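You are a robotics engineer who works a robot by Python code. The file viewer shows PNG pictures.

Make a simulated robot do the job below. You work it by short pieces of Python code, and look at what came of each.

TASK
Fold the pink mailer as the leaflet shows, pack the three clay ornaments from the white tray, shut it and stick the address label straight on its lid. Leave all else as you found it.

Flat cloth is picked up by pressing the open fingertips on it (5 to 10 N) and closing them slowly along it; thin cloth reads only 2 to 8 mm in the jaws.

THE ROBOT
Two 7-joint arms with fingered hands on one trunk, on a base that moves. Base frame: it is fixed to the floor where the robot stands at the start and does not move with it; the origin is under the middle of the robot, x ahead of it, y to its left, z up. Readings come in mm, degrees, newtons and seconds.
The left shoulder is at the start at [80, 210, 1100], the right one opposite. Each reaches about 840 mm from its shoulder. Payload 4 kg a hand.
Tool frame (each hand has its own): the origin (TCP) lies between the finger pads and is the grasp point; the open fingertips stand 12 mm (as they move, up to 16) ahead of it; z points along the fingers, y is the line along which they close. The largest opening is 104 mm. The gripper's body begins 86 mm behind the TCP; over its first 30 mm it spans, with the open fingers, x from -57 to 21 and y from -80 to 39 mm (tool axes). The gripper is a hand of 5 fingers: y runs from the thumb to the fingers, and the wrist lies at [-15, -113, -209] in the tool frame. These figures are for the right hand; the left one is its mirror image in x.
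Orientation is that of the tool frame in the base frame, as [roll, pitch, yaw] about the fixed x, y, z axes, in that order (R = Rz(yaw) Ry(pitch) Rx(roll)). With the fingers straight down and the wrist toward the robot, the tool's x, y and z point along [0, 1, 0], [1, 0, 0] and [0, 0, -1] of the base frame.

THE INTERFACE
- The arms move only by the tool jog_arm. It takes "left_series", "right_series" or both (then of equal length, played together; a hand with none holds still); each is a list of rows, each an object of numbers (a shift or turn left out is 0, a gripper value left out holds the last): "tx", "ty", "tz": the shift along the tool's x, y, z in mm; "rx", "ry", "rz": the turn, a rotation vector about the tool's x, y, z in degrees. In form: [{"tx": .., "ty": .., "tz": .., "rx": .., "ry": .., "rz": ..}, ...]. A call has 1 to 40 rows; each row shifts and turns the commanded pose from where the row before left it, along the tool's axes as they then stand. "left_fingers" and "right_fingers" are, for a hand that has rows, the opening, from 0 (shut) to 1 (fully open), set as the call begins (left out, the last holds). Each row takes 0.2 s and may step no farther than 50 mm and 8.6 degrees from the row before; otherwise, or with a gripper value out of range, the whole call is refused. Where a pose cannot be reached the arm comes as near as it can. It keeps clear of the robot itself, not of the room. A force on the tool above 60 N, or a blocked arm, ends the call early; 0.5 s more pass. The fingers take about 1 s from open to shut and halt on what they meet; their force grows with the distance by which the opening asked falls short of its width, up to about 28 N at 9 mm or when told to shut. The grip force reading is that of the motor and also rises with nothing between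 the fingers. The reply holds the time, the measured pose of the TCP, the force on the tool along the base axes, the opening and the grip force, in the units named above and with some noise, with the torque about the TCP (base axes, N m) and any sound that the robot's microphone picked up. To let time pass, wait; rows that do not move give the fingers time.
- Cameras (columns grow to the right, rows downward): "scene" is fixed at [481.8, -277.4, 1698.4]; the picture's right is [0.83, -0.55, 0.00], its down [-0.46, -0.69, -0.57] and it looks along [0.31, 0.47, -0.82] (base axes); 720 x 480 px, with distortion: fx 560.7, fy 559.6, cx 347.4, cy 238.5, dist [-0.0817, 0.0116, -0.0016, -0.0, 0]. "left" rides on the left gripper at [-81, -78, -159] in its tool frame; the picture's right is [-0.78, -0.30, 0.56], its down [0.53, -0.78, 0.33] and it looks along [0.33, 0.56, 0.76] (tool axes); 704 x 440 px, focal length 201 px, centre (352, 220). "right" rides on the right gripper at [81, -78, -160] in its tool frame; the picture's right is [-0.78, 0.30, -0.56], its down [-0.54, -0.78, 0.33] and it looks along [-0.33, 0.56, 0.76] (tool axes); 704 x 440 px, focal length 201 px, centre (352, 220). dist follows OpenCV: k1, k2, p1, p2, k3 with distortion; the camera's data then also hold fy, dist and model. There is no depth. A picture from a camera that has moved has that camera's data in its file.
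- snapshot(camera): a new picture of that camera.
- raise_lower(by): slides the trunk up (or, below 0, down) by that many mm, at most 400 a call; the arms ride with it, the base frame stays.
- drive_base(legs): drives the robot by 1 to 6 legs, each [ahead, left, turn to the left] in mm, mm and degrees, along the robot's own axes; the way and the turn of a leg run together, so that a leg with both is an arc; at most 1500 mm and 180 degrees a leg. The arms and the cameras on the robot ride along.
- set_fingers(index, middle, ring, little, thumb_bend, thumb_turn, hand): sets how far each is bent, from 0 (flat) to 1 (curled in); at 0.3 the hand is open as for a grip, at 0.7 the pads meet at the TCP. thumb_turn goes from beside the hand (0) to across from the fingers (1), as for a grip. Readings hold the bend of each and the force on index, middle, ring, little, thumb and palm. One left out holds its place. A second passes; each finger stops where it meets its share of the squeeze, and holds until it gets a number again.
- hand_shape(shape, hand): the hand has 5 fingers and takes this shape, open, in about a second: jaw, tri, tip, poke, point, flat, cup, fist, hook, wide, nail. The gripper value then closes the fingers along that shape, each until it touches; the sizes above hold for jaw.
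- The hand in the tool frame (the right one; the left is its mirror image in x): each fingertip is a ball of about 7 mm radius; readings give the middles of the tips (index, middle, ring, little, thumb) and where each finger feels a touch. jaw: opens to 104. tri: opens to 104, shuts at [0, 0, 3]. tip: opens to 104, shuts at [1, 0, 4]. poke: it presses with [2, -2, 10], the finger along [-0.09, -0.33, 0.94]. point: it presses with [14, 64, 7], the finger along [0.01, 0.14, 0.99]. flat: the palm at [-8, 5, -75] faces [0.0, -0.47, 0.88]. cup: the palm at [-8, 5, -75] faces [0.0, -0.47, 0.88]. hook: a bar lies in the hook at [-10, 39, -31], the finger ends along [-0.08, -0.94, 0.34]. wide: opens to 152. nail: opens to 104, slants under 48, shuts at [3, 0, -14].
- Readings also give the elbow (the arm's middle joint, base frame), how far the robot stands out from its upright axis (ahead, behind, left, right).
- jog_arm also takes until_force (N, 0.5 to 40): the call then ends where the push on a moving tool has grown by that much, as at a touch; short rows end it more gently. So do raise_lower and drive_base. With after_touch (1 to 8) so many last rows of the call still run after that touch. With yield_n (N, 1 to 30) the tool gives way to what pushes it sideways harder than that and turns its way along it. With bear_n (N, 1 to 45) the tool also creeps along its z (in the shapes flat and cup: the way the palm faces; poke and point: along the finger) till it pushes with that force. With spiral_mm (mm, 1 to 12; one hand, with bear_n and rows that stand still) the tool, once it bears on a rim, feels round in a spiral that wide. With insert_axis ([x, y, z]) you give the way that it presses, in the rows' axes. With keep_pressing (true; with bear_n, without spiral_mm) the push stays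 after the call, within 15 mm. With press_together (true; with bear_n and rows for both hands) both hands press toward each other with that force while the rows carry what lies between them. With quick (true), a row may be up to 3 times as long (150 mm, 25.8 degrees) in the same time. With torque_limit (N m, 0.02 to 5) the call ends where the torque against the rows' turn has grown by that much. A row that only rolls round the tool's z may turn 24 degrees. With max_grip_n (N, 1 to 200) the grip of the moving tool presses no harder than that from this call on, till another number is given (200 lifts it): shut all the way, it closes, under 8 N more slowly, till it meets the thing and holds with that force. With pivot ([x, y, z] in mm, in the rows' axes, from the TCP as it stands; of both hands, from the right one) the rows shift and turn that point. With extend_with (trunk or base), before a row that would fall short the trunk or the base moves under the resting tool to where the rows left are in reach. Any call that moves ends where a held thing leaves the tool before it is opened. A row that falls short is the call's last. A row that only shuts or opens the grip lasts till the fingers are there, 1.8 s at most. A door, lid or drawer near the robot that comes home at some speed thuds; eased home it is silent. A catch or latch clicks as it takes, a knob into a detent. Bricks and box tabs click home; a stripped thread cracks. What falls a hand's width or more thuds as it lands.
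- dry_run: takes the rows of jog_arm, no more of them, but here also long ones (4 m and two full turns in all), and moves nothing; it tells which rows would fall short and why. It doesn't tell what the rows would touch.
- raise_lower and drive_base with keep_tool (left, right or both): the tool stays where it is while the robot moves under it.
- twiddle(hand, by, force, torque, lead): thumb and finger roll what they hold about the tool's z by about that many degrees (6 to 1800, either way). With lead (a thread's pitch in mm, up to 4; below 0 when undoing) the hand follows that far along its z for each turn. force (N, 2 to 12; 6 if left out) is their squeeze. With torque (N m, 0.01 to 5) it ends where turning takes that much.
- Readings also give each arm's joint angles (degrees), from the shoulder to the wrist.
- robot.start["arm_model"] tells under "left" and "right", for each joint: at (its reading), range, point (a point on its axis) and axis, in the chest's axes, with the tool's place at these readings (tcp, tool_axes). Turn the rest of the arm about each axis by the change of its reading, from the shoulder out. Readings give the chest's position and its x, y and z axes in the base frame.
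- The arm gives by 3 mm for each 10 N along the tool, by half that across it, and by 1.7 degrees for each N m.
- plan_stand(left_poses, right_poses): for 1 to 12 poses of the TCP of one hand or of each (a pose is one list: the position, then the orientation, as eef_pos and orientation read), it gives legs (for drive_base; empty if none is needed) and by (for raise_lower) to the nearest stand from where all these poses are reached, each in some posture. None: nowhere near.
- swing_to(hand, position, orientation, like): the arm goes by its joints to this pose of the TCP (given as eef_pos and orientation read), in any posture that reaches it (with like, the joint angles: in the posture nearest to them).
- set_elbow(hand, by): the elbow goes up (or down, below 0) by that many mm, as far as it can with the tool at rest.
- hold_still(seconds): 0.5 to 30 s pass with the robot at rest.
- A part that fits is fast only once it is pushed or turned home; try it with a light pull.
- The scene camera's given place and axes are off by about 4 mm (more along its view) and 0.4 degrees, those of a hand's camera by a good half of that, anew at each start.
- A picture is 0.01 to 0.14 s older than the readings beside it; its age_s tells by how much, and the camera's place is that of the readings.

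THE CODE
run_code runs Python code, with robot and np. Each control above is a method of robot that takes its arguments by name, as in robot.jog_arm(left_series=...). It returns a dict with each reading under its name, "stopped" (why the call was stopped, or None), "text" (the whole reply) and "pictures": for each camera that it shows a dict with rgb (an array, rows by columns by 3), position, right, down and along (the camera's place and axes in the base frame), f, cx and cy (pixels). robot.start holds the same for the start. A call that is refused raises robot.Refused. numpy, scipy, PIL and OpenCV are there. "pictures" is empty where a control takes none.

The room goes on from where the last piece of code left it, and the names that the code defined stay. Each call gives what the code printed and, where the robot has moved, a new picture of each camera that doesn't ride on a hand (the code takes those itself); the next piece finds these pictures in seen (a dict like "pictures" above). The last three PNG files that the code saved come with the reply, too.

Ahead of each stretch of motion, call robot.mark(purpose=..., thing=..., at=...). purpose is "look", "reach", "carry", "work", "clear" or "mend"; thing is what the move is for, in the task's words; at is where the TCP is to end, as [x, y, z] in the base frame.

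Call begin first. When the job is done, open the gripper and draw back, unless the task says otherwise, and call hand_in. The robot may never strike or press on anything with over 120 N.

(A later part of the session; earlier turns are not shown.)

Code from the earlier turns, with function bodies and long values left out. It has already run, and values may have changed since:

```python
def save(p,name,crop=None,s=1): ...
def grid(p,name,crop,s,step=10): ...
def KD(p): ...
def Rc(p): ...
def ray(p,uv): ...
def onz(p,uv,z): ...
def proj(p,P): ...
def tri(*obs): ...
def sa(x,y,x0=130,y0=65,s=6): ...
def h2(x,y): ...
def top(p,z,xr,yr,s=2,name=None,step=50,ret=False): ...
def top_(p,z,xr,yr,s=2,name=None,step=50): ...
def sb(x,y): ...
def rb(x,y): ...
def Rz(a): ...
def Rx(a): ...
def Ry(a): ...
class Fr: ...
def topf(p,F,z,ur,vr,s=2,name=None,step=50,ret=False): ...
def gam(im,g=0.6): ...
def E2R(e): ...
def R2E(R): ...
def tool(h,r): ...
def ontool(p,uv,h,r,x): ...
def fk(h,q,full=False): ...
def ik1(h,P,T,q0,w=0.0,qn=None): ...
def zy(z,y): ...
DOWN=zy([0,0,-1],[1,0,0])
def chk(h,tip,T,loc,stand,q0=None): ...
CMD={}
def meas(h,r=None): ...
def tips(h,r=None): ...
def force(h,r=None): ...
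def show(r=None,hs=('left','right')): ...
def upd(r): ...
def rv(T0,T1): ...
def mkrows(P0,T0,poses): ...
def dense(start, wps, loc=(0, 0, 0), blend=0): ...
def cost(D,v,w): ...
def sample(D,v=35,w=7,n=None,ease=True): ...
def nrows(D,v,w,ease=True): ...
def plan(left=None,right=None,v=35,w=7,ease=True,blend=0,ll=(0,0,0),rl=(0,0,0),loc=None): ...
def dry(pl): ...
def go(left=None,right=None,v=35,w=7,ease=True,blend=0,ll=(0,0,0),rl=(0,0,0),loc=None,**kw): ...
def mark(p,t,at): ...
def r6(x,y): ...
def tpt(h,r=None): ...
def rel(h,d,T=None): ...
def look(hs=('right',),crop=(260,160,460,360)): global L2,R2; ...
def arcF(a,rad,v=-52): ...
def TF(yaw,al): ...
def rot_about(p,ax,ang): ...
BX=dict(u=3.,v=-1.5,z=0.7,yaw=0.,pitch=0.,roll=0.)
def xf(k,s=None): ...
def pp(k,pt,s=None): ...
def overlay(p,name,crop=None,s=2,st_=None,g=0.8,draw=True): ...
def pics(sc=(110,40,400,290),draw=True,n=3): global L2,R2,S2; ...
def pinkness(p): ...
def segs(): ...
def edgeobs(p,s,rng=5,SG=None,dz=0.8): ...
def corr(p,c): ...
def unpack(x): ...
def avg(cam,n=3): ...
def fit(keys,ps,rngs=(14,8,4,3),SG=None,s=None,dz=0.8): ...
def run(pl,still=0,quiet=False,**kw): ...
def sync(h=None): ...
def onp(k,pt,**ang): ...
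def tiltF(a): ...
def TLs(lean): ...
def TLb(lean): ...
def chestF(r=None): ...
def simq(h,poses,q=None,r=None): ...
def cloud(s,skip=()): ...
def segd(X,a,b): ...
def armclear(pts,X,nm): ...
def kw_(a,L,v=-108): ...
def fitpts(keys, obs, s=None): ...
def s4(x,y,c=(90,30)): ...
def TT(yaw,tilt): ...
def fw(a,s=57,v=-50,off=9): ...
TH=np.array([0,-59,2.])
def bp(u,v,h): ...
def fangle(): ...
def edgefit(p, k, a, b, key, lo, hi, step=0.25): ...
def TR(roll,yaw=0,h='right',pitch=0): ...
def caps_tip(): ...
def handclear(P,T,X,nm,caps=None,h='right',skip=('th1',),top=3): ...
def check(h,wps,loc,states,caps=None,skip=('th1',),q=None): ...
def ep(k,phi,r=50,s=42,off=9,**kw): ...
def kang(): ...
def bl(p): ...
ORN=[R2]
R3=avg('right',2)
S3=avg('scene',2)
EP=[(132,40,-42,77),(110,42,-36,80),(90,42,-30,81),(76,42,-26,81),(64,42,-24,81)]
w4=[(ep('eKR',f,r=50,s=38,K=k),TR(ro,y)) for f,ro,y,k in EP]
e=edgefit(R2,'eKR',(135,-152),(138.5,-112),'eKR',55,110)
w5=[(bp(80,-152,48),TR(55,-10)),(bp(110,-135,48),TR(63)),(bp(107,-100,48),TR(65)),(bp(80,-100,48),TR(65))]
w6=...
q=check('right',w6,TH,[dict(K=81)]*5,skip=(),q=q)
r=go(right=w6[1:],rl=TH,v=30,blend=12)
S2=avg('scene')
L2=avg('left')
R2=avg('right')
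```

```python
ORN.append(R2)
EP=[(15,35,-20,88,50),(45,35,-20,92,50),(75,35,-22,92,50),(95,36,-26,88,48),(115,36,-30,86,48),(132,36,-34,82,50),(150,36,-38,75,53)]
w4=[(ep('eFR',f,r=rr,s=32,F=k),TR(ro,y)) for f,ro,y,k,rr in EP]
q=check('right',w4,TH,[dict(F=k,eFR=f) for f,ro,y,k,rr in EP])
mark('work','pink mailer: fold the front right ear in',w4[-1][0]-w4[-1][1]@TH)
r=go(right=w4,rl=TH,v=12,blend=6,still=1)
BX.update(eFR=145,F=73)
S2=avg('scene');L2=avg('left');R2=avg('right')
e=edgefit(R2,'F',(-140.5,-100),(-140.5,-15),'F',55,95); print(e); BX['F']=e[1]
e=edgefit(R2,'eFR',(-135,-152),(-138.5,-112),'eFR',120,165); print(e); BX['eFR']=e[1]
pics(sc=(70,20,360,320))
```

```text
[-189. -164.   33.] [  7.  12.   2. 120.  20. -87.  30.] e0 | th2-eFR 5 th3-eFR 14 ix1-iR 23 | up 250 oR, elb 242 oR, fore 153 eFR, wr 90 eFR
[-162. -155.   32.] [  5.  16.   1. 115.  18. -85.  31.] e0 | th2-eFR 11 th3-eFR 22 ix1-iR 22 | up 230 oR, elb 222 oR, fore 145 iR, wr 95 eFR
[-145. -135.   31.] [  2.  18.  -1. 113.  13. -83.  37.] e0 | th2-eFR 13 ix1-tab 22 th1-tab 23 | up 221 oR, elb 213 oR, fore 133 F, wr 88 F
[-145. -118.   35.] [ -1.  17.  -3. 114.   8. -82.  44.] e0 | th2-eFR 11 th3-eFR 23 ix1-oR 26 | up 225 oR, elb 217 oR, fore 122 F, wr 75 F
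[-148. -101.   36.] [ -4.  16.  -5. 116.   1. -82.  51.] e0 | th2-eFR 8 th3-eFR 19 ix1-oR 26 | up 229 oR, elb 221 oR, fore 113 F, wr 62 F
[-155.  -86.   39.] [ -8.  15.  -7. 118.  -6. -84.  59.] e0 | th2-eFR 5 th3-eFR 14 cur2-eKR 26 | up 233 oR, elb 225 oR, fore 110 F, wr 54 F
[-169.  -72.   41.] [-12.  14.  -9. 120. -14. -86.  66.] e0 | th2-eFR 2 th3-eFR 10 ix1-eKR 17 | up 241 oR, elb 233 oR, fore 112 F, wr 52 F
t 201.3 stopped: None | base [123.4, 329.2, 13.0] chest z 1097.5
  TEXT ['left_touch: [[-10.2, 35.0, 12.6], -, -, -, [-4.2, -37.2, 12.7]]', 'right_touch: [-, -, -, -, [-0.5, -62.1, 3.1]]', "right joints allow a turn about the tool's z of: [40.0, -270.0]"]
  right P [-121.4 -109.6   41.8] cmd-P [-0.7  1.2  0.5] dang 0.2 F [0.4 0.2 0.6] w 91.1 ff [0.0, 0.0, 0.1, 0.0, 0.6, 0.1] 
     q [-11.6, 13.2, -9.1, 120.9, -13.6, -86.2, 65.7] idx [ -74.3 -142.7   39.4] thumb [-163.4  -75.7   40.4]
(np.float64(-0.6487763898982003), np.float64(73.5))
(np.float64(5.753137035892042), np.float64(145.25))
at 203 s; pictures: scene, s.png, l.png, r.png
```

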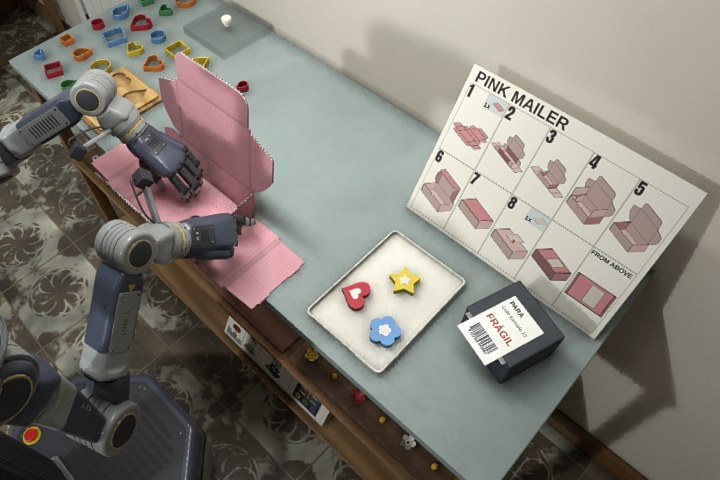

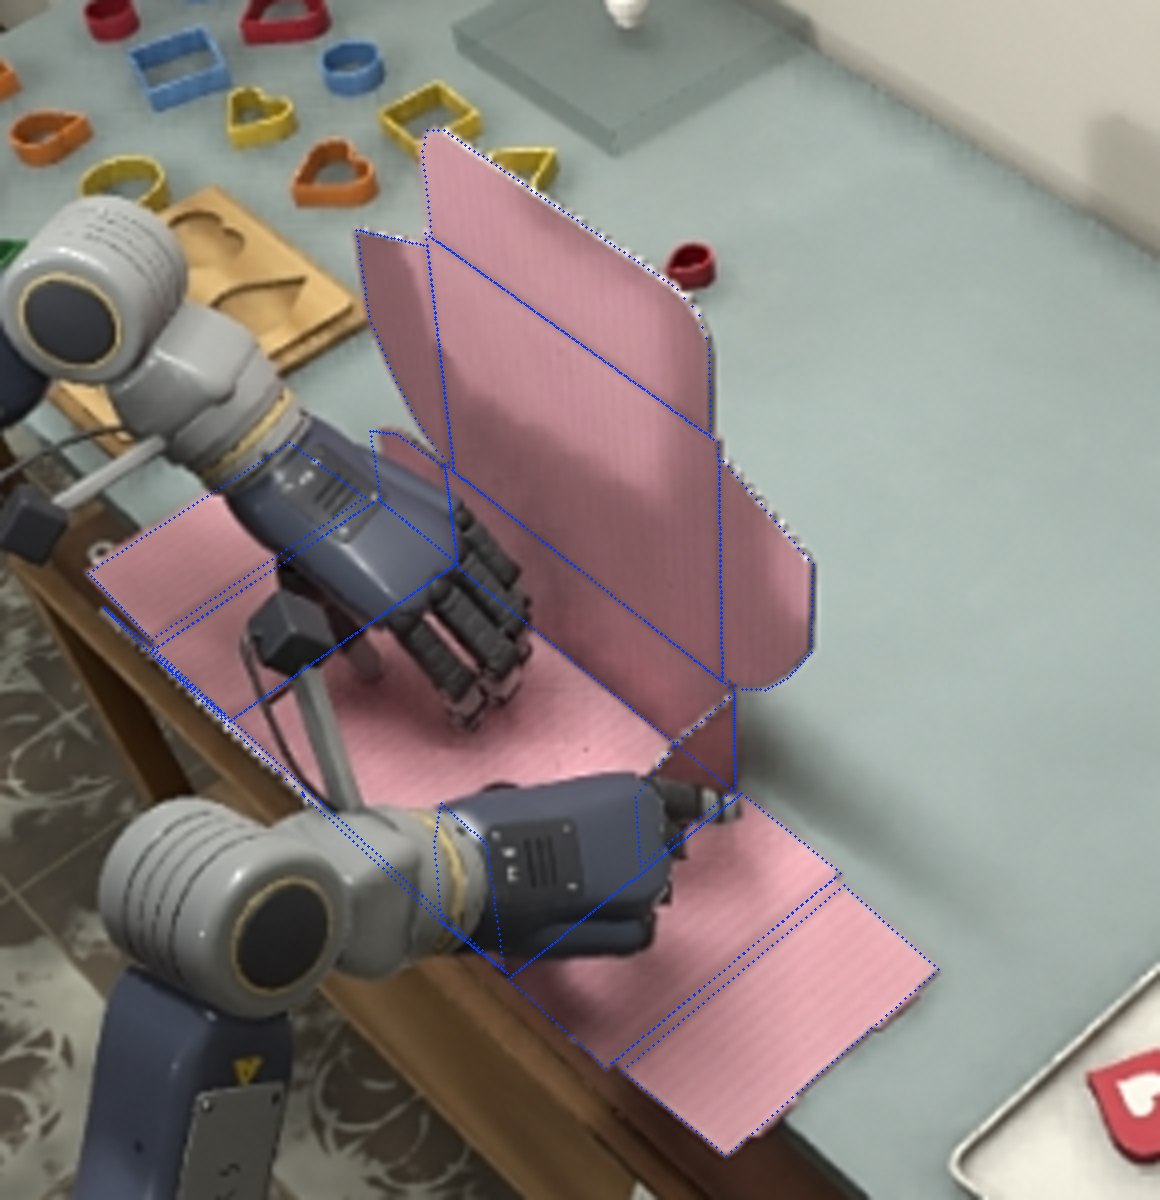

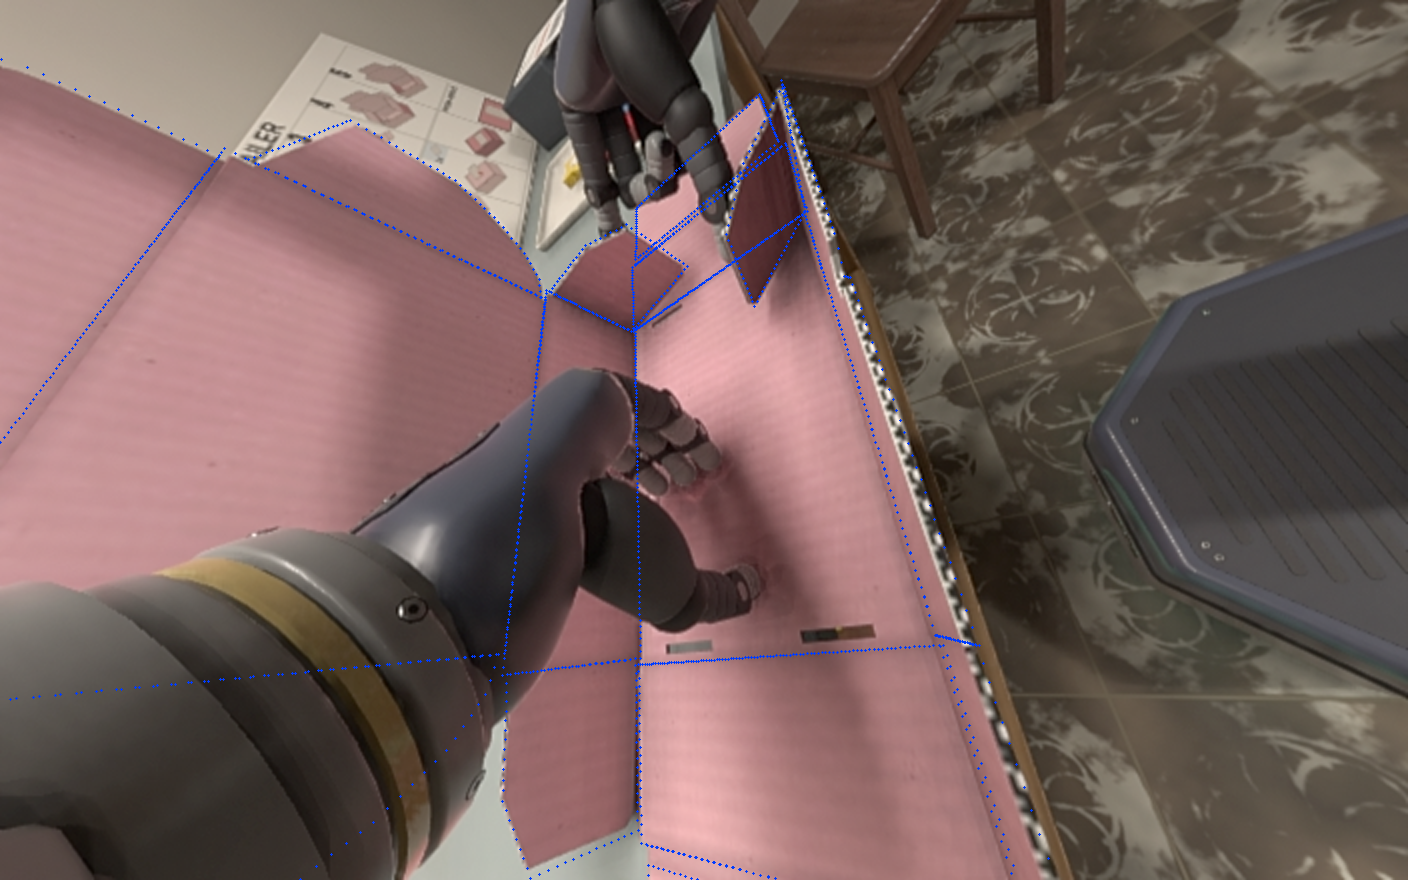

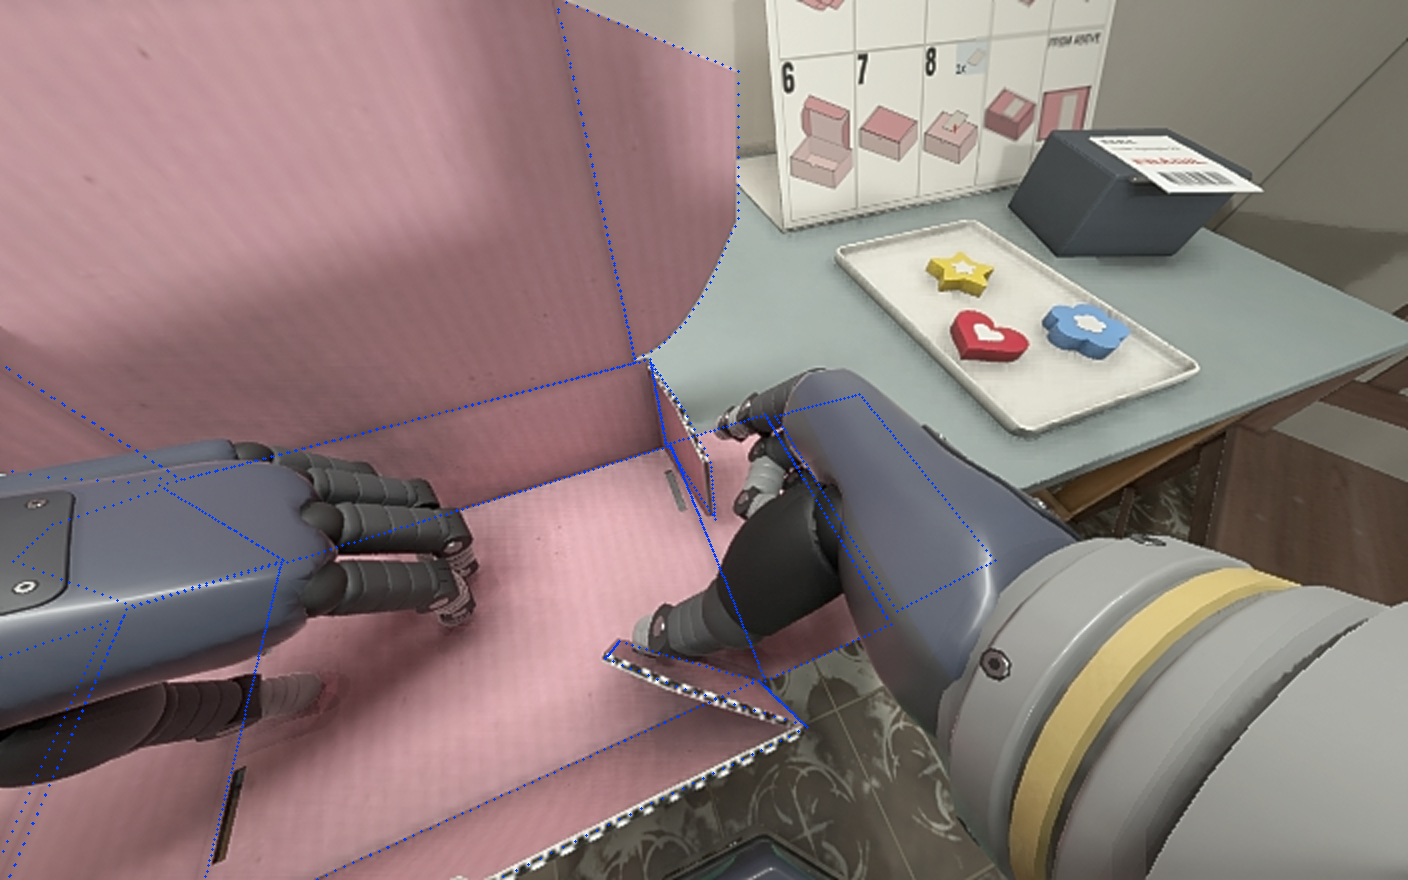

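```python
def TP(psi,h='right',dn=0,yaw=0):
    # fingers pointing ahead; psi=90: palm down; psi=0: handshake
    c,s=np.cos(np.radians(psi)),np.sin(np.radians(psi))
    if h=='right': T=np.array([[0,s,c],[0,-c,s],[1,0,0]]).T
    else: T=np.array([[0,s,-c],[0,c,s],[1,0,0]]).T
    return Rz(BX['yaw']+(yaw if h=='right' else -yaw))@Ry(dn)@T
print(np.linalg.det(TP(20)),np.linalg.det(TP(20,'left')))
def caps_jaw(w=60):
    # w: half distance between tips
    k=(60-w); z=3+5*np.sin(np.pi*min(k,52)/52)
    o=[('th1',(0,-w,z),(0,-w+1-0.15*k,z-24),7.5),('th2',(0,-w+1-0.15*k,z-24),(2,-48+0.35*k,-52),10),('th3',(2,-48+0.35*k,-52),(3,-35,-85),19)]
    for n,x,dz in (('ix',6,0),('mi',-11,0),('ri',-28,-4),('li',-43,-20)):
        o+=[(n+'1',(x,w,z+dz),(x,w+0.22*k,z+dz-22),7.5),(n+'2',(x,w+0.22*k,z+dz-22),(x,w-8+0.55*k,-42+dz/2),9),(n+'3',(x,w-8+0.55*k,-42+dz/2),(x,30,-80+dz/3),10)]
    return o+[('kn',(8,27,-84),(-45,25,-92),13),('b1',(3,15,-95),(3,-60,-110),20),('b2',(-38,15,-100),(-38,-60,-115),20),('b3',(-15,-50,-125),(-15,-113,-209),42)]
def handclear(P,T,X,nm,caps=None,h='right',skip=('th1',),top=3):
    caps=caps or caps_tip(); o=[]; M=np.array([1 if h=='right' else -1,1,1.])
    for n,a,b,rad in caps:
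        A=P+T@(np.array(a)*M); Bb=P+T@(np.array(b)*M)
        d=segd(X,A,Bb)-rad; i=d.argmin()
        if n not in skip: o.append((d[i],n,nm[i]))
        S=np.linspace(A,Bb,6); du=np.maximum(-154.3-S[:,0],0); dz=S[:,2]
        o.append((np.where(du>0,np.hypot(du,np.maximum(dz,0)),dz).min()-rad,n,'tab'))
    o.sort(); return ' '.join('%s-%s %d'%(n,k,d) for d,n,k in o[:top])
TJ=np.array([0,-30,7.])
BX.update(eFR=83,F=81)
wA=[(bp(-125,-135,50),TR(36,-25)),(bp(-125,-160,25),TP(10,dn=30,yaw=5)),(bp(-100,-170,13),TP(-27)),(bp(-55,-170,12),TP(-27)),(bp(-55,-168,10),TP(15)),(bp(-55,-148,10),TP(56))]
q=check('right',wA,TJ,[{}]*4+[dict(rR=25,iR=20),dict(rR=55,iR=50)],caps_jaw(30),skip=())
dry(plan(right=wA,rl=TJ))
```

```text
0.9999999999999998 0.9999999999999998
[-246. -140.   50.] [ -1.  -2.  -0. 141.  10. -90.  42.] e0 | ri1-oR 28 mi1-oR 34 ix1-eFR 36 | up 317 oR, elb 314 oR, fore 209 F, wr 143 F
[-245. -165.   25.] [  3. -35. -41. 128. -87. -66. 134.] e0 | th1-oR 48 mi1-iR 49 ix1-iR 50 | up 357 F, elb 468 oR, fore 205 F, wr 149 F
[-220. -174.   13.] [ -0. -31. -34. 114. -90. -64. 172.] e88 | th1-oR 21 ix1-iR 25 mi1-iR 32 | up 357 F, elb 454 oR, fore 190 F, wr 138 F
[-175. -173.   12.] [ 23. -28. -45. 110. -90. -54. 172.] e66 | ix1-iR 3 th2-oR 3 th1-oR 4 | up 355 F, elb 426 F, fore 145 F, wr 93 eFR
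[-175. -171.   10.] [-61. -17.  12.  99. -96. -86. 172.] e16 | ix1-iR -1 th2-oR 0 th1-oR 1 | up 336 iR, elb 356 iR, fore 153 oR, wr 95 oR
[-175. -151.   10.] [ -72.  -20.   21.   92. -116.  -84.  154.] e0 | ix1-iR -2 th2-oR -1 th1-oR 0 | up 340 iR, elb 357 oR, fore 161 oR, wr 98 oR
right hand would fall short: row 17, 18, 19 (row 17: joint 7 at its end (1 is at the shoulder); short by 4.0 mm and 5.0 degrees; another posture of the arm reaches the last pose; with extend_with the robot looks for a place from which the rows are in reach)
right fingertips at the last pose, as now bent (base frame): [[588.0, 252.0, 902.0], [533.0, 267.0, 846.0], [528.0, 254.0, 834.0], [525.0, 244.0, 827.0], [572.0, 314.0, 810.0]]
at 205 s; pictures: scene
```

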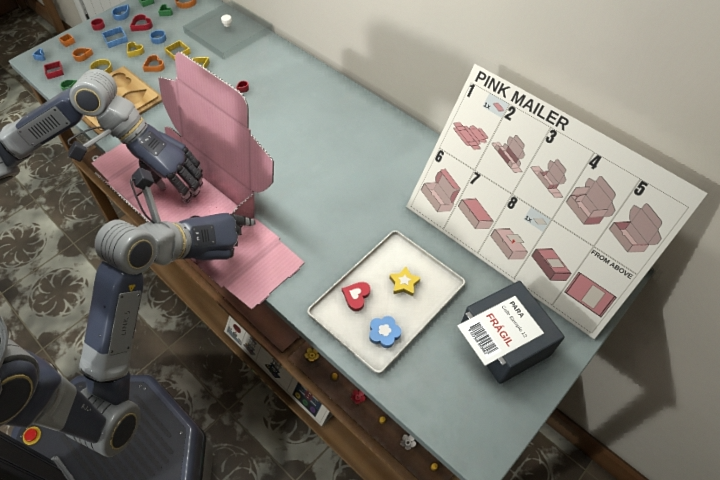

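```python
print([j['range'] for j in robot.start['arm_model']['right']['joints']] if 'joints' in robot.start['arm_model']['right'] else robot.start['arm_model']['right'])
for yaw,dn in ((0,0),(12,0),(0,15),(0,-12),(12,15),(-12,0),(12,-12)):
    wA=[(bp(-110,-135,50),TR(36,-25)),(bp(-100,-165,28),TP(10,dn=30,yaw=yaw)),(bp(-90,-170,12),TP(-24,dn=dn,yaw=yaw)),(bp(-57,-170,11),TP(-24,dn=dn,yaw=yaw))]
    pl=plan(right=wA,rl=TJ); res=simq('right',pl['right'])
    print(yaw,dn,res[-1][0].round(0),round(res[-1][1],1),'maxe',round(max(e for _,e,_ in res),1))
    kw={'right_series':mkrows(*CMD['right'],pl['right'])}
    print('   ',robot.dry_run(**kw)['text'].split('\n')[0][:230])
```

```text
{'at': [-45.98, 79.49, 31.97, 96.12, -55.23, -115.38, -21.41], 'range': [[-107.0, 107.0], [-66.0, 124.0], [-147.0, 147.0], [2.0, 147.0], [-164.0, 164.0], [-115.0, 115.0], [-172.0, 172.0]], 'point': [[77.1, -211.8, 70.0], [77.3, -211.7, 0.0], [138.8, -148.0, -16.2], [272.7, 5.7, -70.7], [297.5, -39.7, 12.7], [381.2, -107.4, 185.9], [423.6, -107.3, 130.2]], 'axis': [[0.0024, 0.0015, -1.0], [0.7191, -0.6949, 0.0007], [0.6837, 0.7073, -0.1797], [0.5442, -0.6582, -0.5202], [0.4106, -0.3318, 0.8493], [-0.2907, -0.9305, -0.223], [0.6048, 0.0019, -0.7964]], 'slides': [False, False, False, False, False, False, False], 'tcp': [495.5, -91.9, -22.8], 'tool_axes': [[0.0, 1.0, 0.0023], [1.0, 0.0, 0.0038], [0.0038, 0.0023, -1.0]]}
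0 0 [ 15. -25. -41. 109. -90. -58. 172.] 66.6 maxe 73.6
    right hand would fall short: row 18, 19, 20 (row 18: joint 7 at its end (1 is at the shoulder); short by 5.0 mm and 6.0 degrees; another posture of the arm reaches the last pose; with extend_with the robot looks for a place from w
12 0 [ 27. -36. -34. 114. -90. -27. 172.] 44.6 maxe 60.9
    right hand would fall short: row 17, 18 (row 17: joint 7 at its end (1 is at the shoulder); short by 6.0 mm and 6.0 degrees; another posture of the arm reaches the last pose; with extend_with the robot looks for a place from which
0 15 [  2. -15. -37. 117. -68. -79. 167.] 0.0 maxe 0.1
    every row is in reach
0 -12 [-35. -18.  -7. 101. -90. -74. 172.] 142.5 maxe 146.4
    right hand would fall short: row 17, 18, 19, 20, 21 (row 17: joint 7 at its end (1 is at the shoulder); short by 3.0 mm and 4.0 degrees; another posture of the arm reaches the last pose; with extend_with the robot looks for a plac
12 15 [ 14. -26. -35. 122. -61. -54. 152.] 0.0 maxe 0.1
    every row is in reach
-12 0 [ 24. -17. -59. 102. -90. -80. 172.] 75.8 maxe 79.8
    right hand would fall short: row 19, 20, 21 (row 19: joint 7 at its end (1 is at the shoulder); short by 6.0 mm and 7.0 degrees; another posture of the arm reaches the last pose; with extend_with the robot looks for a place from w
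12 -12 [-41. -26.   4. 106. -90. -58. 172.] 155.7 maxe 161.6
    right hand would fall short: row 15, 16, 17, 18, 19 (row 15: joint 7 at its end (1 is at the shoulder); short by 2.0 mm and 3.0 degrees; another posture of the arm reaches the last pose; with extend_with the robot looks for a plac
at 210 s; pictures: scene
```

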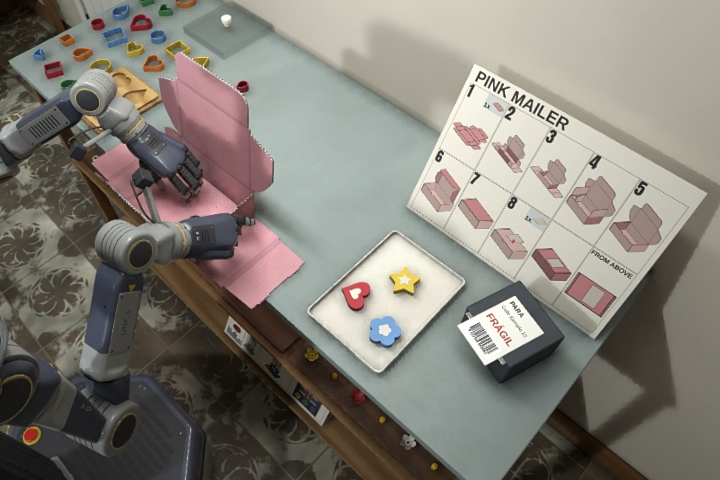

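```python
def Tline(a,b,zh,la,lb):
    # orientation that maps tool vector lb-la onto b-a, with z as near as can be to zh
    d=np.array(b,float)-a; d/=np.linalg.norm(d); l=np.array(lb,float)-la; l/=np.linalg.norm(l)
    def fr(e,z): z=np.array(z,float); z=z-e*(e@z); z/=np.linalg.norm(z); return np.array([np.cross(e,z),e,z]).T
    return fr(d,zh)@fr(l,(0,0,1)).T
def zdir(yaw,dn): return Rz(BX['yaw']+yaw)@Ry(dn)@np.array([1,0,0.])
IJ=np.array([6,30,8.])
def pinchpose(th,ang,yaw,dn,h='right',du=0):
    sg=1 if h=='right' else -1; M=np.array([sg,1,1])
    a=bp(th[0],sg*th[1],th[2]); b=a+Rz(BX['yaw'])@np.array([du,-sg*60*np.cos(np.radians(ang)),60*np.sin(np.radians(ang))])
    return a,Tline(a,b,zdir(sg*yaw,dn),TJ*M,IJ*M)
wP=[(bp(-110,-135,50),TR(36,-25)),(bp(-105,-165,30),TP(10,dn=32,yaw=10)),pinchpose((-92,-170,14),-23,12,18)]
wF=[pinchpose((-56,-170,11.5),-23,12,18),pinchpose((-56,-170,9.5),-5,12,18),pinchpose((-56,-167,9.5),20,12,18),pinchpose((-56,-157,9.5),45,10,16),pinchpose((-56,-144,10),63,8,14)]
stF=[{},dict(rR=10,iR=10),dict(rR=25,iR=25),dict(rR=42,iR=42),dict(rR=55,iR=55)]
q=check('right',wP+wF,TJ,[{}]*3+stF,caps_jaw(30),skip=())
TJo=np.array([0,-60,2.])
def sp(beta,u,s=57,sg=-1,off=9): return onp('oR' if sg<0 else 'oL',(u,sg*(113+s),-off),oR=beta,oL=beta)
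RP=[(-4,-57,57,0,78),(25,-57,57,8,76),(50,-50,55,35,72),(72,-30,48,65,68),(88,-12,38,88,66)]
wR=[(sp(b,u,s),TT(y,t)) for b,u,s,y,t in RP]
pre=[(bp(-95,-165,-10),TT(0,78))]
allw=[(p-T@TJ,T) for p,T in wP+wF]+[(p-T@TJo,T) for p,T in pre+wR]+[(sp(90,-12,32)-TT(90,t)@np.array([0,-w,4]),TT(90,t)) for t,w in ((45,45),(20,35),(0,12))]
pl=plan(right=allw,w=8.5,ease=False); print(len(pl['right']))
for i in range(0,len(pl['right']),4):
    pass
res=simq('right',pl['right'])
for (q,e,pts),(P,T) in list(zip(res,pl['right']))[::3]: print(bl(P).round(0),q.round(0),round(e,1),'elb',pts[3].round(0),'wr',pts[5].round(0))
dry(pl)
```

```text
[-231. -139.   50.] [ -0.   1.  -0. 138.  10. -90.  42.] e0 | ri1-oR 27 th1-F 31 li1-iR 32 | up 303 oR, elb 297 oR, fore 199 F, wr 134 F
[-225. -169.   30.] [ -1. -29. -32. 131. -74. -64. 123.] e0 | mi1-iR 31 ri1-iR 34 th1-oR 34 | up 357 F, elb 446 oR, fore 190 F, wr 133 F
[-212. -174.   14.] [  9. -27. -38. 128. -61. -70. 156.] e0 | th1-oR 14 ix1-iR 19 mi1-iR 31 | up 356 F, elb 431 oR, fore 169 F, wr 118 F
[-176. -174.   12.] [ 12. -18. -40. 123. -56. -73. 153.] e0 | ix1-iR 3 th1-oR 3 ix2-iR 4 | up 348 F, elb 388 oR, fore 133 F, wr 83 F
[-176. -174.   10.] [  9. -17. -42. 116. -74. -75. 155.] e0 | th1-oR 1 ix1-iR 2 ix2-iR 4 | up 348 F, elb 386 oR, fore 131 F, wr 81 F
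[-176. -171.   10.] [   4.  -18.  -39.  105. -100.  -74.  159.] e0 | th1-oR 1 ix1-iR 1 th2-oR 3 | up 350 F, elb 391 oR, fore 141 F, wr 89 F
[-176. -161.   10.] [  -2.  -19.  -29.   94. -126.  -71.  166.] e0 | th2-oR 0 ix1-iR 0 th1-oR 0 | up 350 iR, elb 399 oR, fore 156 floor, wr 96 oR
[-177. -148.   10.] [  -6.  -20.  -21.   91. -143.  -68.  168.] e0 | th2-oR -1 ix1-iR -1 th1-oR 0 | up 353 F, elb 404 oR, fore 162 oR, wr 99 oR
49
[ -31. -122.   47.] [ -8.   9.  -7. 127.  -7. -87.  58.] 0.0 elb [-505. -234.  -23.] wr [-320. -179.  207.]
[ -88. -160.   52.] [ -3.  -9.  -4. 141.  -2. -77.  52.] 0.1 elb [-600. -241.  -17.] wr [-390. -218.  197.]
[ -97. -181.   44.] [ -4. -28. -21. 138. -48. -58.  95.] 0.1 elb [-686. -255.   18.] wr [-430. -168.  150.]
[-102. -195.   31.] [  2. -29. -35. 130. -73. -65. 130.] 0.0 elb [-692. -243.   21.] wr [-432. -126.  118.]
[-101. -197.   10.] [  8. -27. -38. 128. -65. -69. 149.] 0.0 elb [-684. -228.   17.] wr [-420. -124.  115.]
[ -64. -198.    3.] [ 12. -18. -42. 120. -65. -73. 154.] 0.0 elb [-638. -227.   -5.] wr [-381. -110.   99.]
[ -64. -197.   14.] [  7. -18. -42. 109. -91. -74. 158.] 0.0 elb [-639. -236.   -5.] wr [-387.  -80.   45.]
[ -64. -186.   25.] [   2.  -19.  -35.   99. -116.  -72.  164.] 0.0 elb [-646. -244.   -2.] wr [-392.  -83.  -19.]
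[ -64. -165.   34.] [  -4.  -20.  -24.   91. -140.  -69.  168.] 0.0 elb [-650. -252.    0.] wr [-392. -113.  -67.]
[ -76. -163.   43.] [  -8.  -29.  -12.  101. -156.  -53.  162.] 0.0 elb [-693. -263.   24.] wr [-418. -163.  -45.]
[ -46. -169.   54.] [ -13.  -28.   -1.  108. -163.  -36.  161.] 0.0 elb [-684. -271.   19.] wr [-394. -199.  -11.]
[ -39. -152.   89.] [ -74.  -45.   46.  113. -141.  -30.  172.] 0.3 elb [-605. -446.   74.] wr [-358. -278.   41.]
[ -28. -130.   98.] [-107.  -66.   51.  104. -123.  -50.  172.] 43.1 elb [-464. -507.  165.] wr [-298. -291.   38.]
[ -16. -108.   97.] [-107.  -66.   51.   92. -133.  -59.  172.] 157.1 elb [-464. -507.  165.] wr [-271. -338.    8.]
[-12. -95.  75.] [-107.  -66.   53.   94. -137.  -48.  172.] 188.0 elb [-465. -507.  165.] wr [-268. -332.   19.]
[-12. -91.  53.] [-107.  -66.   57.  102. -127.  -26.  172.] 189.3 elb [-465. -507.  164.] wr [-277. -300.   54.]
[ -12. -110.   37.] [-107.  -66.   59.  106. -111.  -11.  172.] 232.3 elb [-466. -507.  163.] wr [-279. -289.   72.]
right hand would fall short: row 19, 20, 21, 22, 23, 24, 25 (row 19: joint 2, 7 at its end (1 is at the shoulder); short by 13.0 mm and 13.0 degrees; another posture of the arm reaches the last pose; with extend_with the robot looks for a place from which the rows are in reach)
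right fingertips at the last pose, as now bent (base frame): [[600.0, 403.0, 854.0], [623.0, 346.0, 904.0], [639.0, 346.0, 912.0], [650.0, 348.0, 918.0], [624.0, 294.0, 856.0]]
at 212 s; pictures: scene
```

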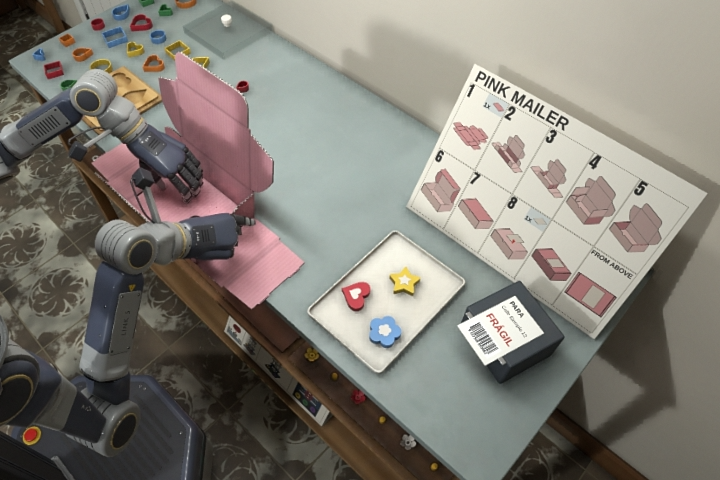

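```python
BX.update(eFR=145,F=73.5)
EP=[(130,36,-34,74),(108,36,-30,74),(88,36,-27,74),(66,36,-25,74)]
w4=[(ep('eFR',f,r=50,s=32,F=k),TR(ro,y)) for f,ro,y,k in EP]
w5=[(bp(-90,-142,42),TR(36,-25)),(bp(-106,-125,46),TR(36,-25)),(bp(-102,-98,46),TR(36,-25)),(bp(-80,-98,46),TR(36,-25))]
q=check('right',w4+w5,TH,[dict(F=74,eFR=max(f,83)) for f,*_ in EP]+[dict(F=74,eFR=83)]*3+[dict(F=89,eFR=83)],skip=())
mark('work','pink mailer: push the front wall upright',w5[-1][0]-w5[-1][1]@TH)
r=go(right=w4,rl=TH,v=10,blend=6,quiet=True)
r=go(right=w5,rl=TH,v=16,blend=8,quiet=True); print(force('right'),r['right_finger forces'])
r=go(right=[(bp(-96,-100,46),TR(36,-25))],rl=TH,v=6,quiet=True)
BX.update(eFR=83,F=81)
S2=avg('scene');L2=avg('left');R2=avg('right')
e=edgefit(R2,'F',(-140.5,-100),(-140.5,-15),'F',55,95); print(e); BX['F']=e[1]
pics(sc=(70,20,360,320))
RP=[(-4,-57,57,55,76),(25,-57,57,58,74),(50,-50,55,68,72),(72,-30,48,80,68),(88,-12,38,88,66)]
wR=[(sp(b,u,s),TT(y,t)) for b,u,s,y,t in RP]
def ip(g,u=-53,r=55,off=9,sg=-1):
    k='R' if sg<0 else 'L'
    return onp('i'+k,(u,sg*(186.3+r),-off),**{'r'+k:g/2,'i'+k:g/2,'o'+k:0})
w0=[(bp(-110,-170,50),TT(10,35)),(bp(-100,-245,20),TT(50,65)),(bp(-85,-245,-12),TT(55,76)),(ip(-4),TT(55,76)),(ip(50),TT(55,76)),(ip(100),TT(55,76))]
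q=check('right',w0+[(bp(-90,-185,-12),TT(55,76))]+wR,TJo,[{}]*4+[dict(rR=25,iR=25),dict(rR=50,iR=50),dict(rR=25,iR=25)]+[dict(oR=max(b,0),rR=25,iR=25) for b,*_ in RP],caps_jaw(60),skip=('th1',))
```

```text
[-160.  -88.   44.] [ -8.  15.  -7. 119.  -6. -85.  58.] e0 | th1-eFR 2 th2-eFR 7 th3-eFR 19 | up 232 oR, elb 224 oR, fore 112 F, wr 60 F
[-153. -106.   46.] [ -4.  17.  -4. 118.   1. -85.  51.] e0 | th1-eFR 2 th2-eFR 11 th3-eFR 24 | up 226 oR, elb 218 oR, fore 117 F, wr 74 F
[-154. -124.   45.] [ -1.  17.  -2. 117.   7. -85.  44.] e0 | th1-eFR 2 th2-eFR 12 th3-eFR 25 | up 224 oR, elb 216 oR, fore 127 F, wr 87 eFR
[-161. -142.   43.] [  2.  16.  -0. 118.  12. -85.  39.] e0 | th1-eFR 15 th2-eFR 26 ix1-rR 34 | up 230 oR, elb 222 oR, fore 139 F, wr 100 eFR
[-211. -146.   42.] [  3.   8.   1. 128.  13. -87.  38.] e0 | th1-F 25 ix1-rR 32 ix1-tab 33 | up 273 oR, elb 265 oR, fore 168 F, wr 112 F
[-227. -129.   46.] [  1.   5.  -2. 131.  10. -88.  42.] e0 | th1-F 18 th2-F 24 th3-F 36 | up 284 oR, elb 276 oR, fore 170 F, wr 109 F
[-223. -102.   46.] [ -4.   7.  -5. 130.   4. -87.  47.] e0 | th2-F 6 th1-F 8 th3-F 15 | up 278 oR, elb 271 oR, fore 155 F, wr 91 F
[-201. -102.   46.] [ -3.  10.  -5. 126.   5. -87.  47.] e0 | th1-F 1 th2-eFR 2 th3-F 11 | up 259 oR, elb 251 oR, fore 151 F, wr 87 F
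[ 0.   0.1 -0.3] [0.0, 0.1, 0.0, 0.0, 0.4, 0.1]
(np.float64(0.7137581833317507), np.float64(81.5))
[-230. -174.   50.] [ -2. -10.  -3. 140.   6. -58.  -5.] e0 | ix1-eFR 54 th2-F 64 mi1-eFR 64 | up 340 F, elb 358 oR, fore 199 F, wr 135 F
[-219. -249.   20.] [  8.   0.  37. 103. 103. -93. -76.] e0 | th2-iR 45 th1-tab 59 th3-iR 66 | up 303 oR, elb 297 oR, fore 187 iR, wr 128 iR
[-204. -249.  -12.] [   8.    4.   37.   85.  110. -101.  -87.] e0 | th2-iR 23 th3-iR 38 th1-tab 41 | up 284 oR, elb 276 oR, fore 169 iR, wr 108 iR
[-172. -244.  -12.] [  8.   9.  36.  81. 108. -99. -88.] e0 | th2-iR -3 th1-tab 9 th3-iR 12 | up 261 oR, elb 253 oR, fore 145 iR, wr 87 iR
[-172. -233.   38.] [  6.   9.  35.  91. 109. -93. -80.] e0 | th2-iR 8 th3-iR 22 th1-tab 33 | up 263 oR, elb 255 oR, fore 157 iR, wr 98 iR
[-173. -190.   58.] [  0.   4.  32.  98. 110. -84. -80.] e0 | th2-iR 17 th3-iR 35 th1-tab 53 | up 286 oR, elb 278 oR, fore 166 iR, wr 110 iR
[-210. -189.  -12.] [ -0.  -6.  31.  92. 116. -88. -93.] e0 | th2-oR 26 th3-iR 37 ri3-iR 42 | up 325 F, elb 329 oR, fore 159 iR, wr 90 iR
[-177. -173.  -12.] [ -2.  -1.  29.  89. 114. -84. -94.] e0 | th2-iR -2 th3-iR 2 th1-tab 14 | up 311 oR, elb 306 oR, fore 127 iR, wr 57 iR
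[-177. -172.   17.] [ -2.   2.  30.  93. 109. -86. -86.] e0 | th2-rR 2 th3-iR 10 th1-tab 20 | up 296 oR, elb 293 oR, fore 151 iR, wr 82 iR
[-170. -159.   37.] [ -1.  12.  29.  90. 104. -94. -78.] e0 | th2-rR 9 th3-rR 20 ri1-iR 21 | up 260 oR, elb 252 oR, fore 152 oR, wr 96 rR
[-151. -139.   44.] [   0.   23.   25.   80.   98. -103.  -74.] e0 | th2-oR 15 mi1-iR 17 ix1-iR 18 | up 208 oR, elb 200 oR, fore 137 oR, wr 104 rR
[-133. -126.   39.] [   1.   31.   22.   70.   95. -108.  -76.] e0 | th2-eFR 15 ix1-iR 20 mi1-iR 21 | up 178 eFR, elb 170 eFR, fore 132 oR, wr 100 wR
at 220 s; pictures: scene, s.png, l.png, r.png
```

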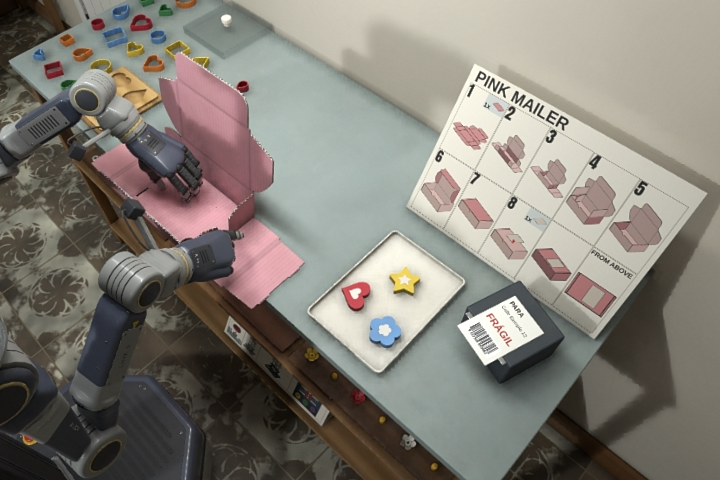

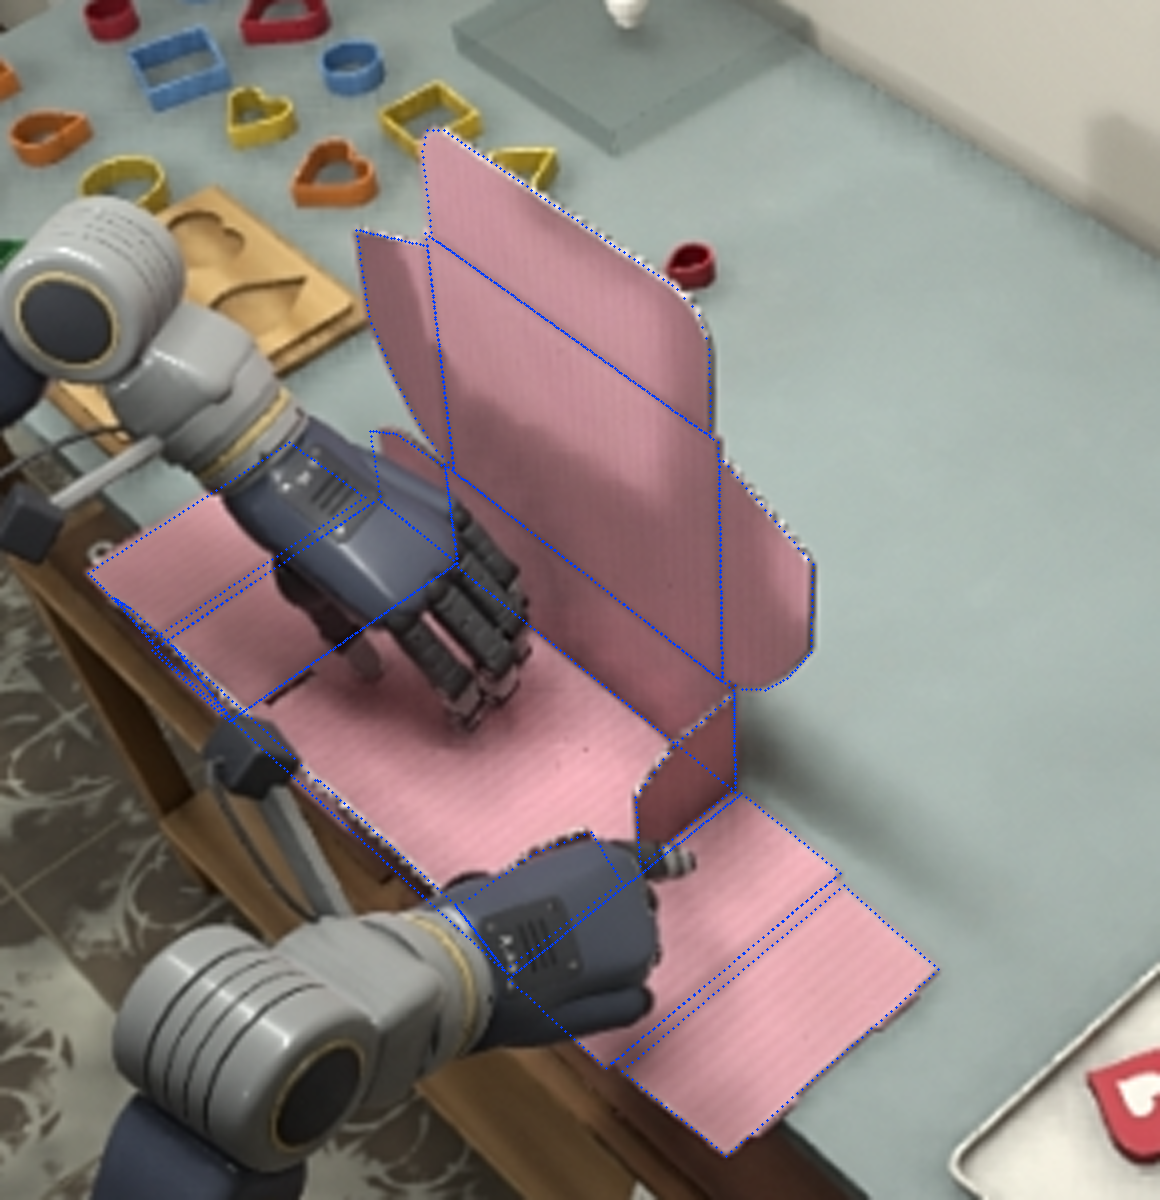

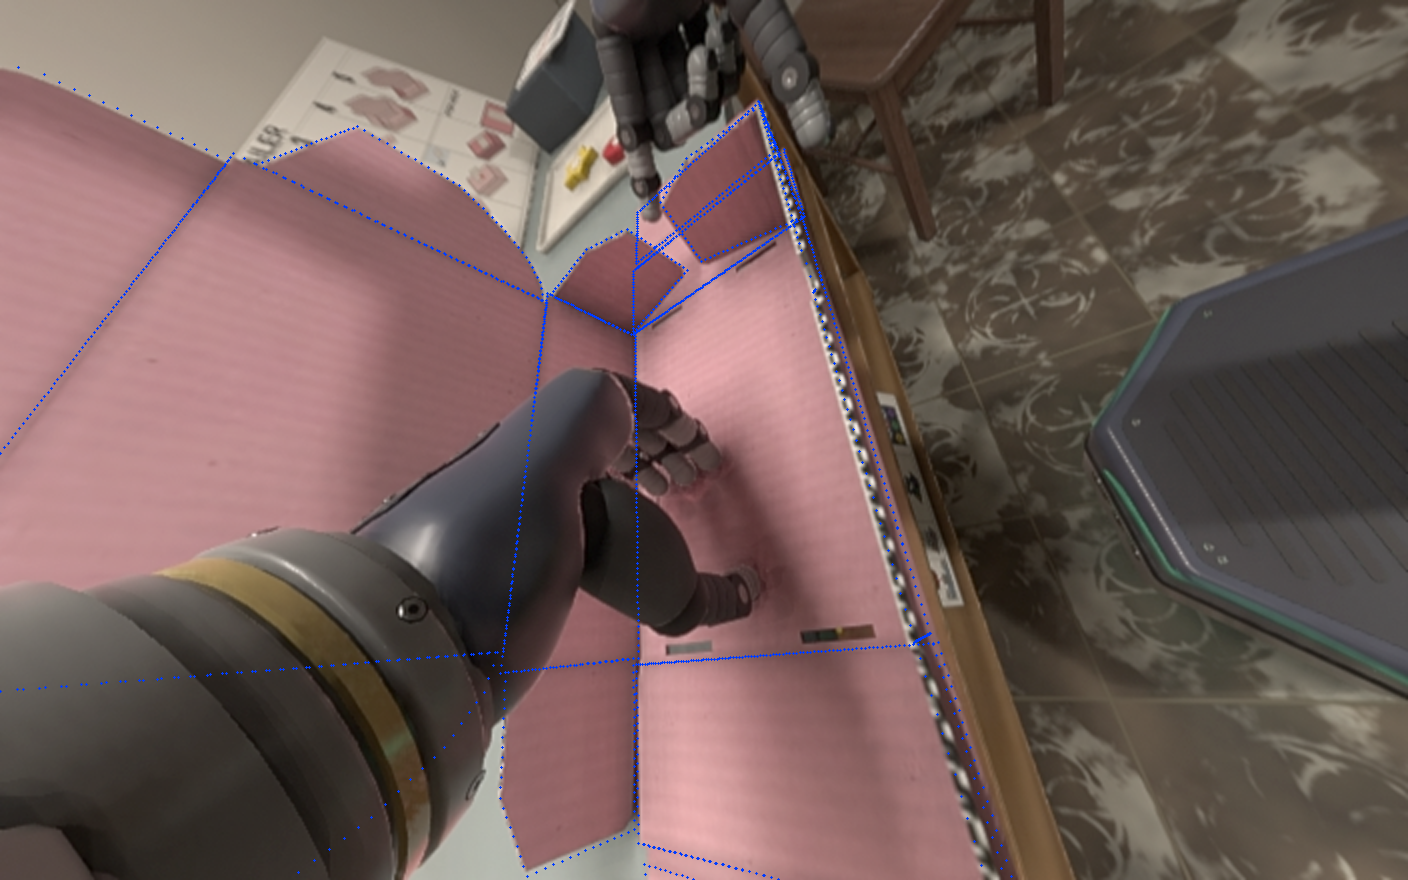

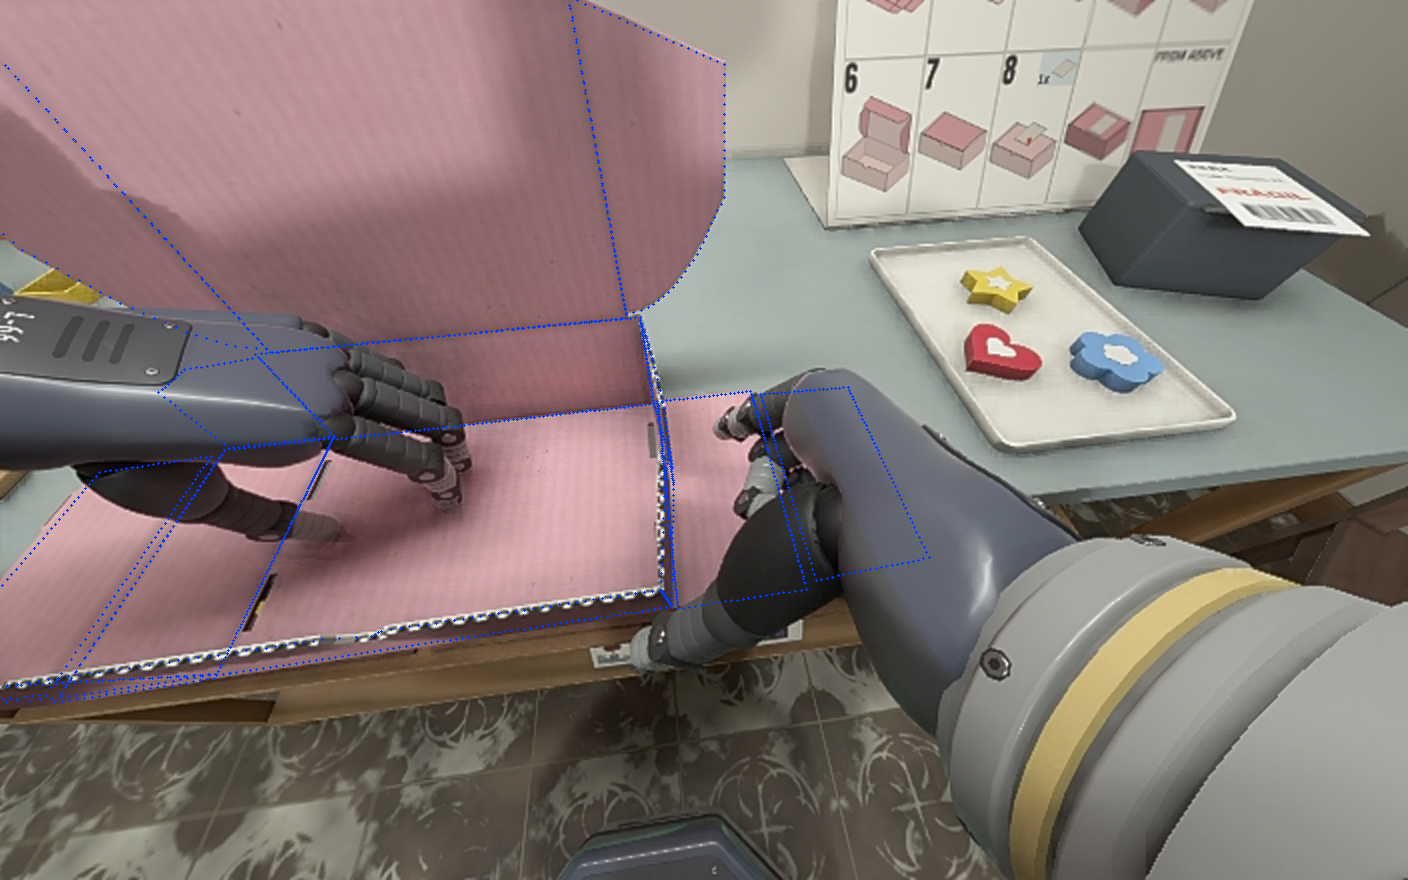

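```python
TL3=Rz(BX['yaw']-86)@Ry(4)@DOWN   # fingers a little lower than the thumb
print((TL3@np.array([[-6.4,35,4],[11,35,3.8],[0.3,-35,2.9]]).T).T)
p0=CMD['left'][0]
wl=[(p0+[0,0,26],None),(bp(4,-20,78),Rz(BX['yaw']-80)@DOWN),(bp(2,-70,96),TL3),(bp(2,-117,94),TL3),(bp(2,-117,55),TL3)]
wr=[(bp(-112,-160,52),TT(5,28)),(bp(-105,-235,25),TT(48,62)),(bp(-92,-248,-12),TT(55,82))]
q=check('left',wl,(0,0,0),[{}]*5,caps_jaw(35),skip=())
mark('reach','pink mailer: right side flap',wr[-1][0]-wr[-1][1]@TH)
pl=plan(left=wl,right=wr,rl=TH,v=30,w=7.5,blend=12); dry(pl)
r=run(pl,left_fingers=0.375)
r=upd(robot.hand_shape(shape='jaw',hand='right')); print(r['right_fingertips'],r['left_fingertips'])
print(bl(tips('left')),bl(tips('right')))
pics(sc=(70,20,360,340))
```

```text
[[ -3.3 -35.1  -6.4]
 [ 14.  -33.6  -6.2]
 [ -2.8  35.   -0.5]]
Traceback (most recent call last):
  File "code72", line 6, in <module>
    q=check('left',wl,(0,0,0),[{}]*5,caps_jaw(35),skip=())
  File "code56", line 18, in check
    poses=[(np.array(p,float)-T@np.array(loc,float),T) for p,T in wps]
                              ~^~~~~~~~~~~~~~~~~~~~
ValueError: matmul: Input operand 0 does not have enough dimensions (has 0, gufunc core with signature (n?,k),(k,m?)->(n?,m?) requires 1)
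at 220 s; pictures: none, as the robot has not moved
```

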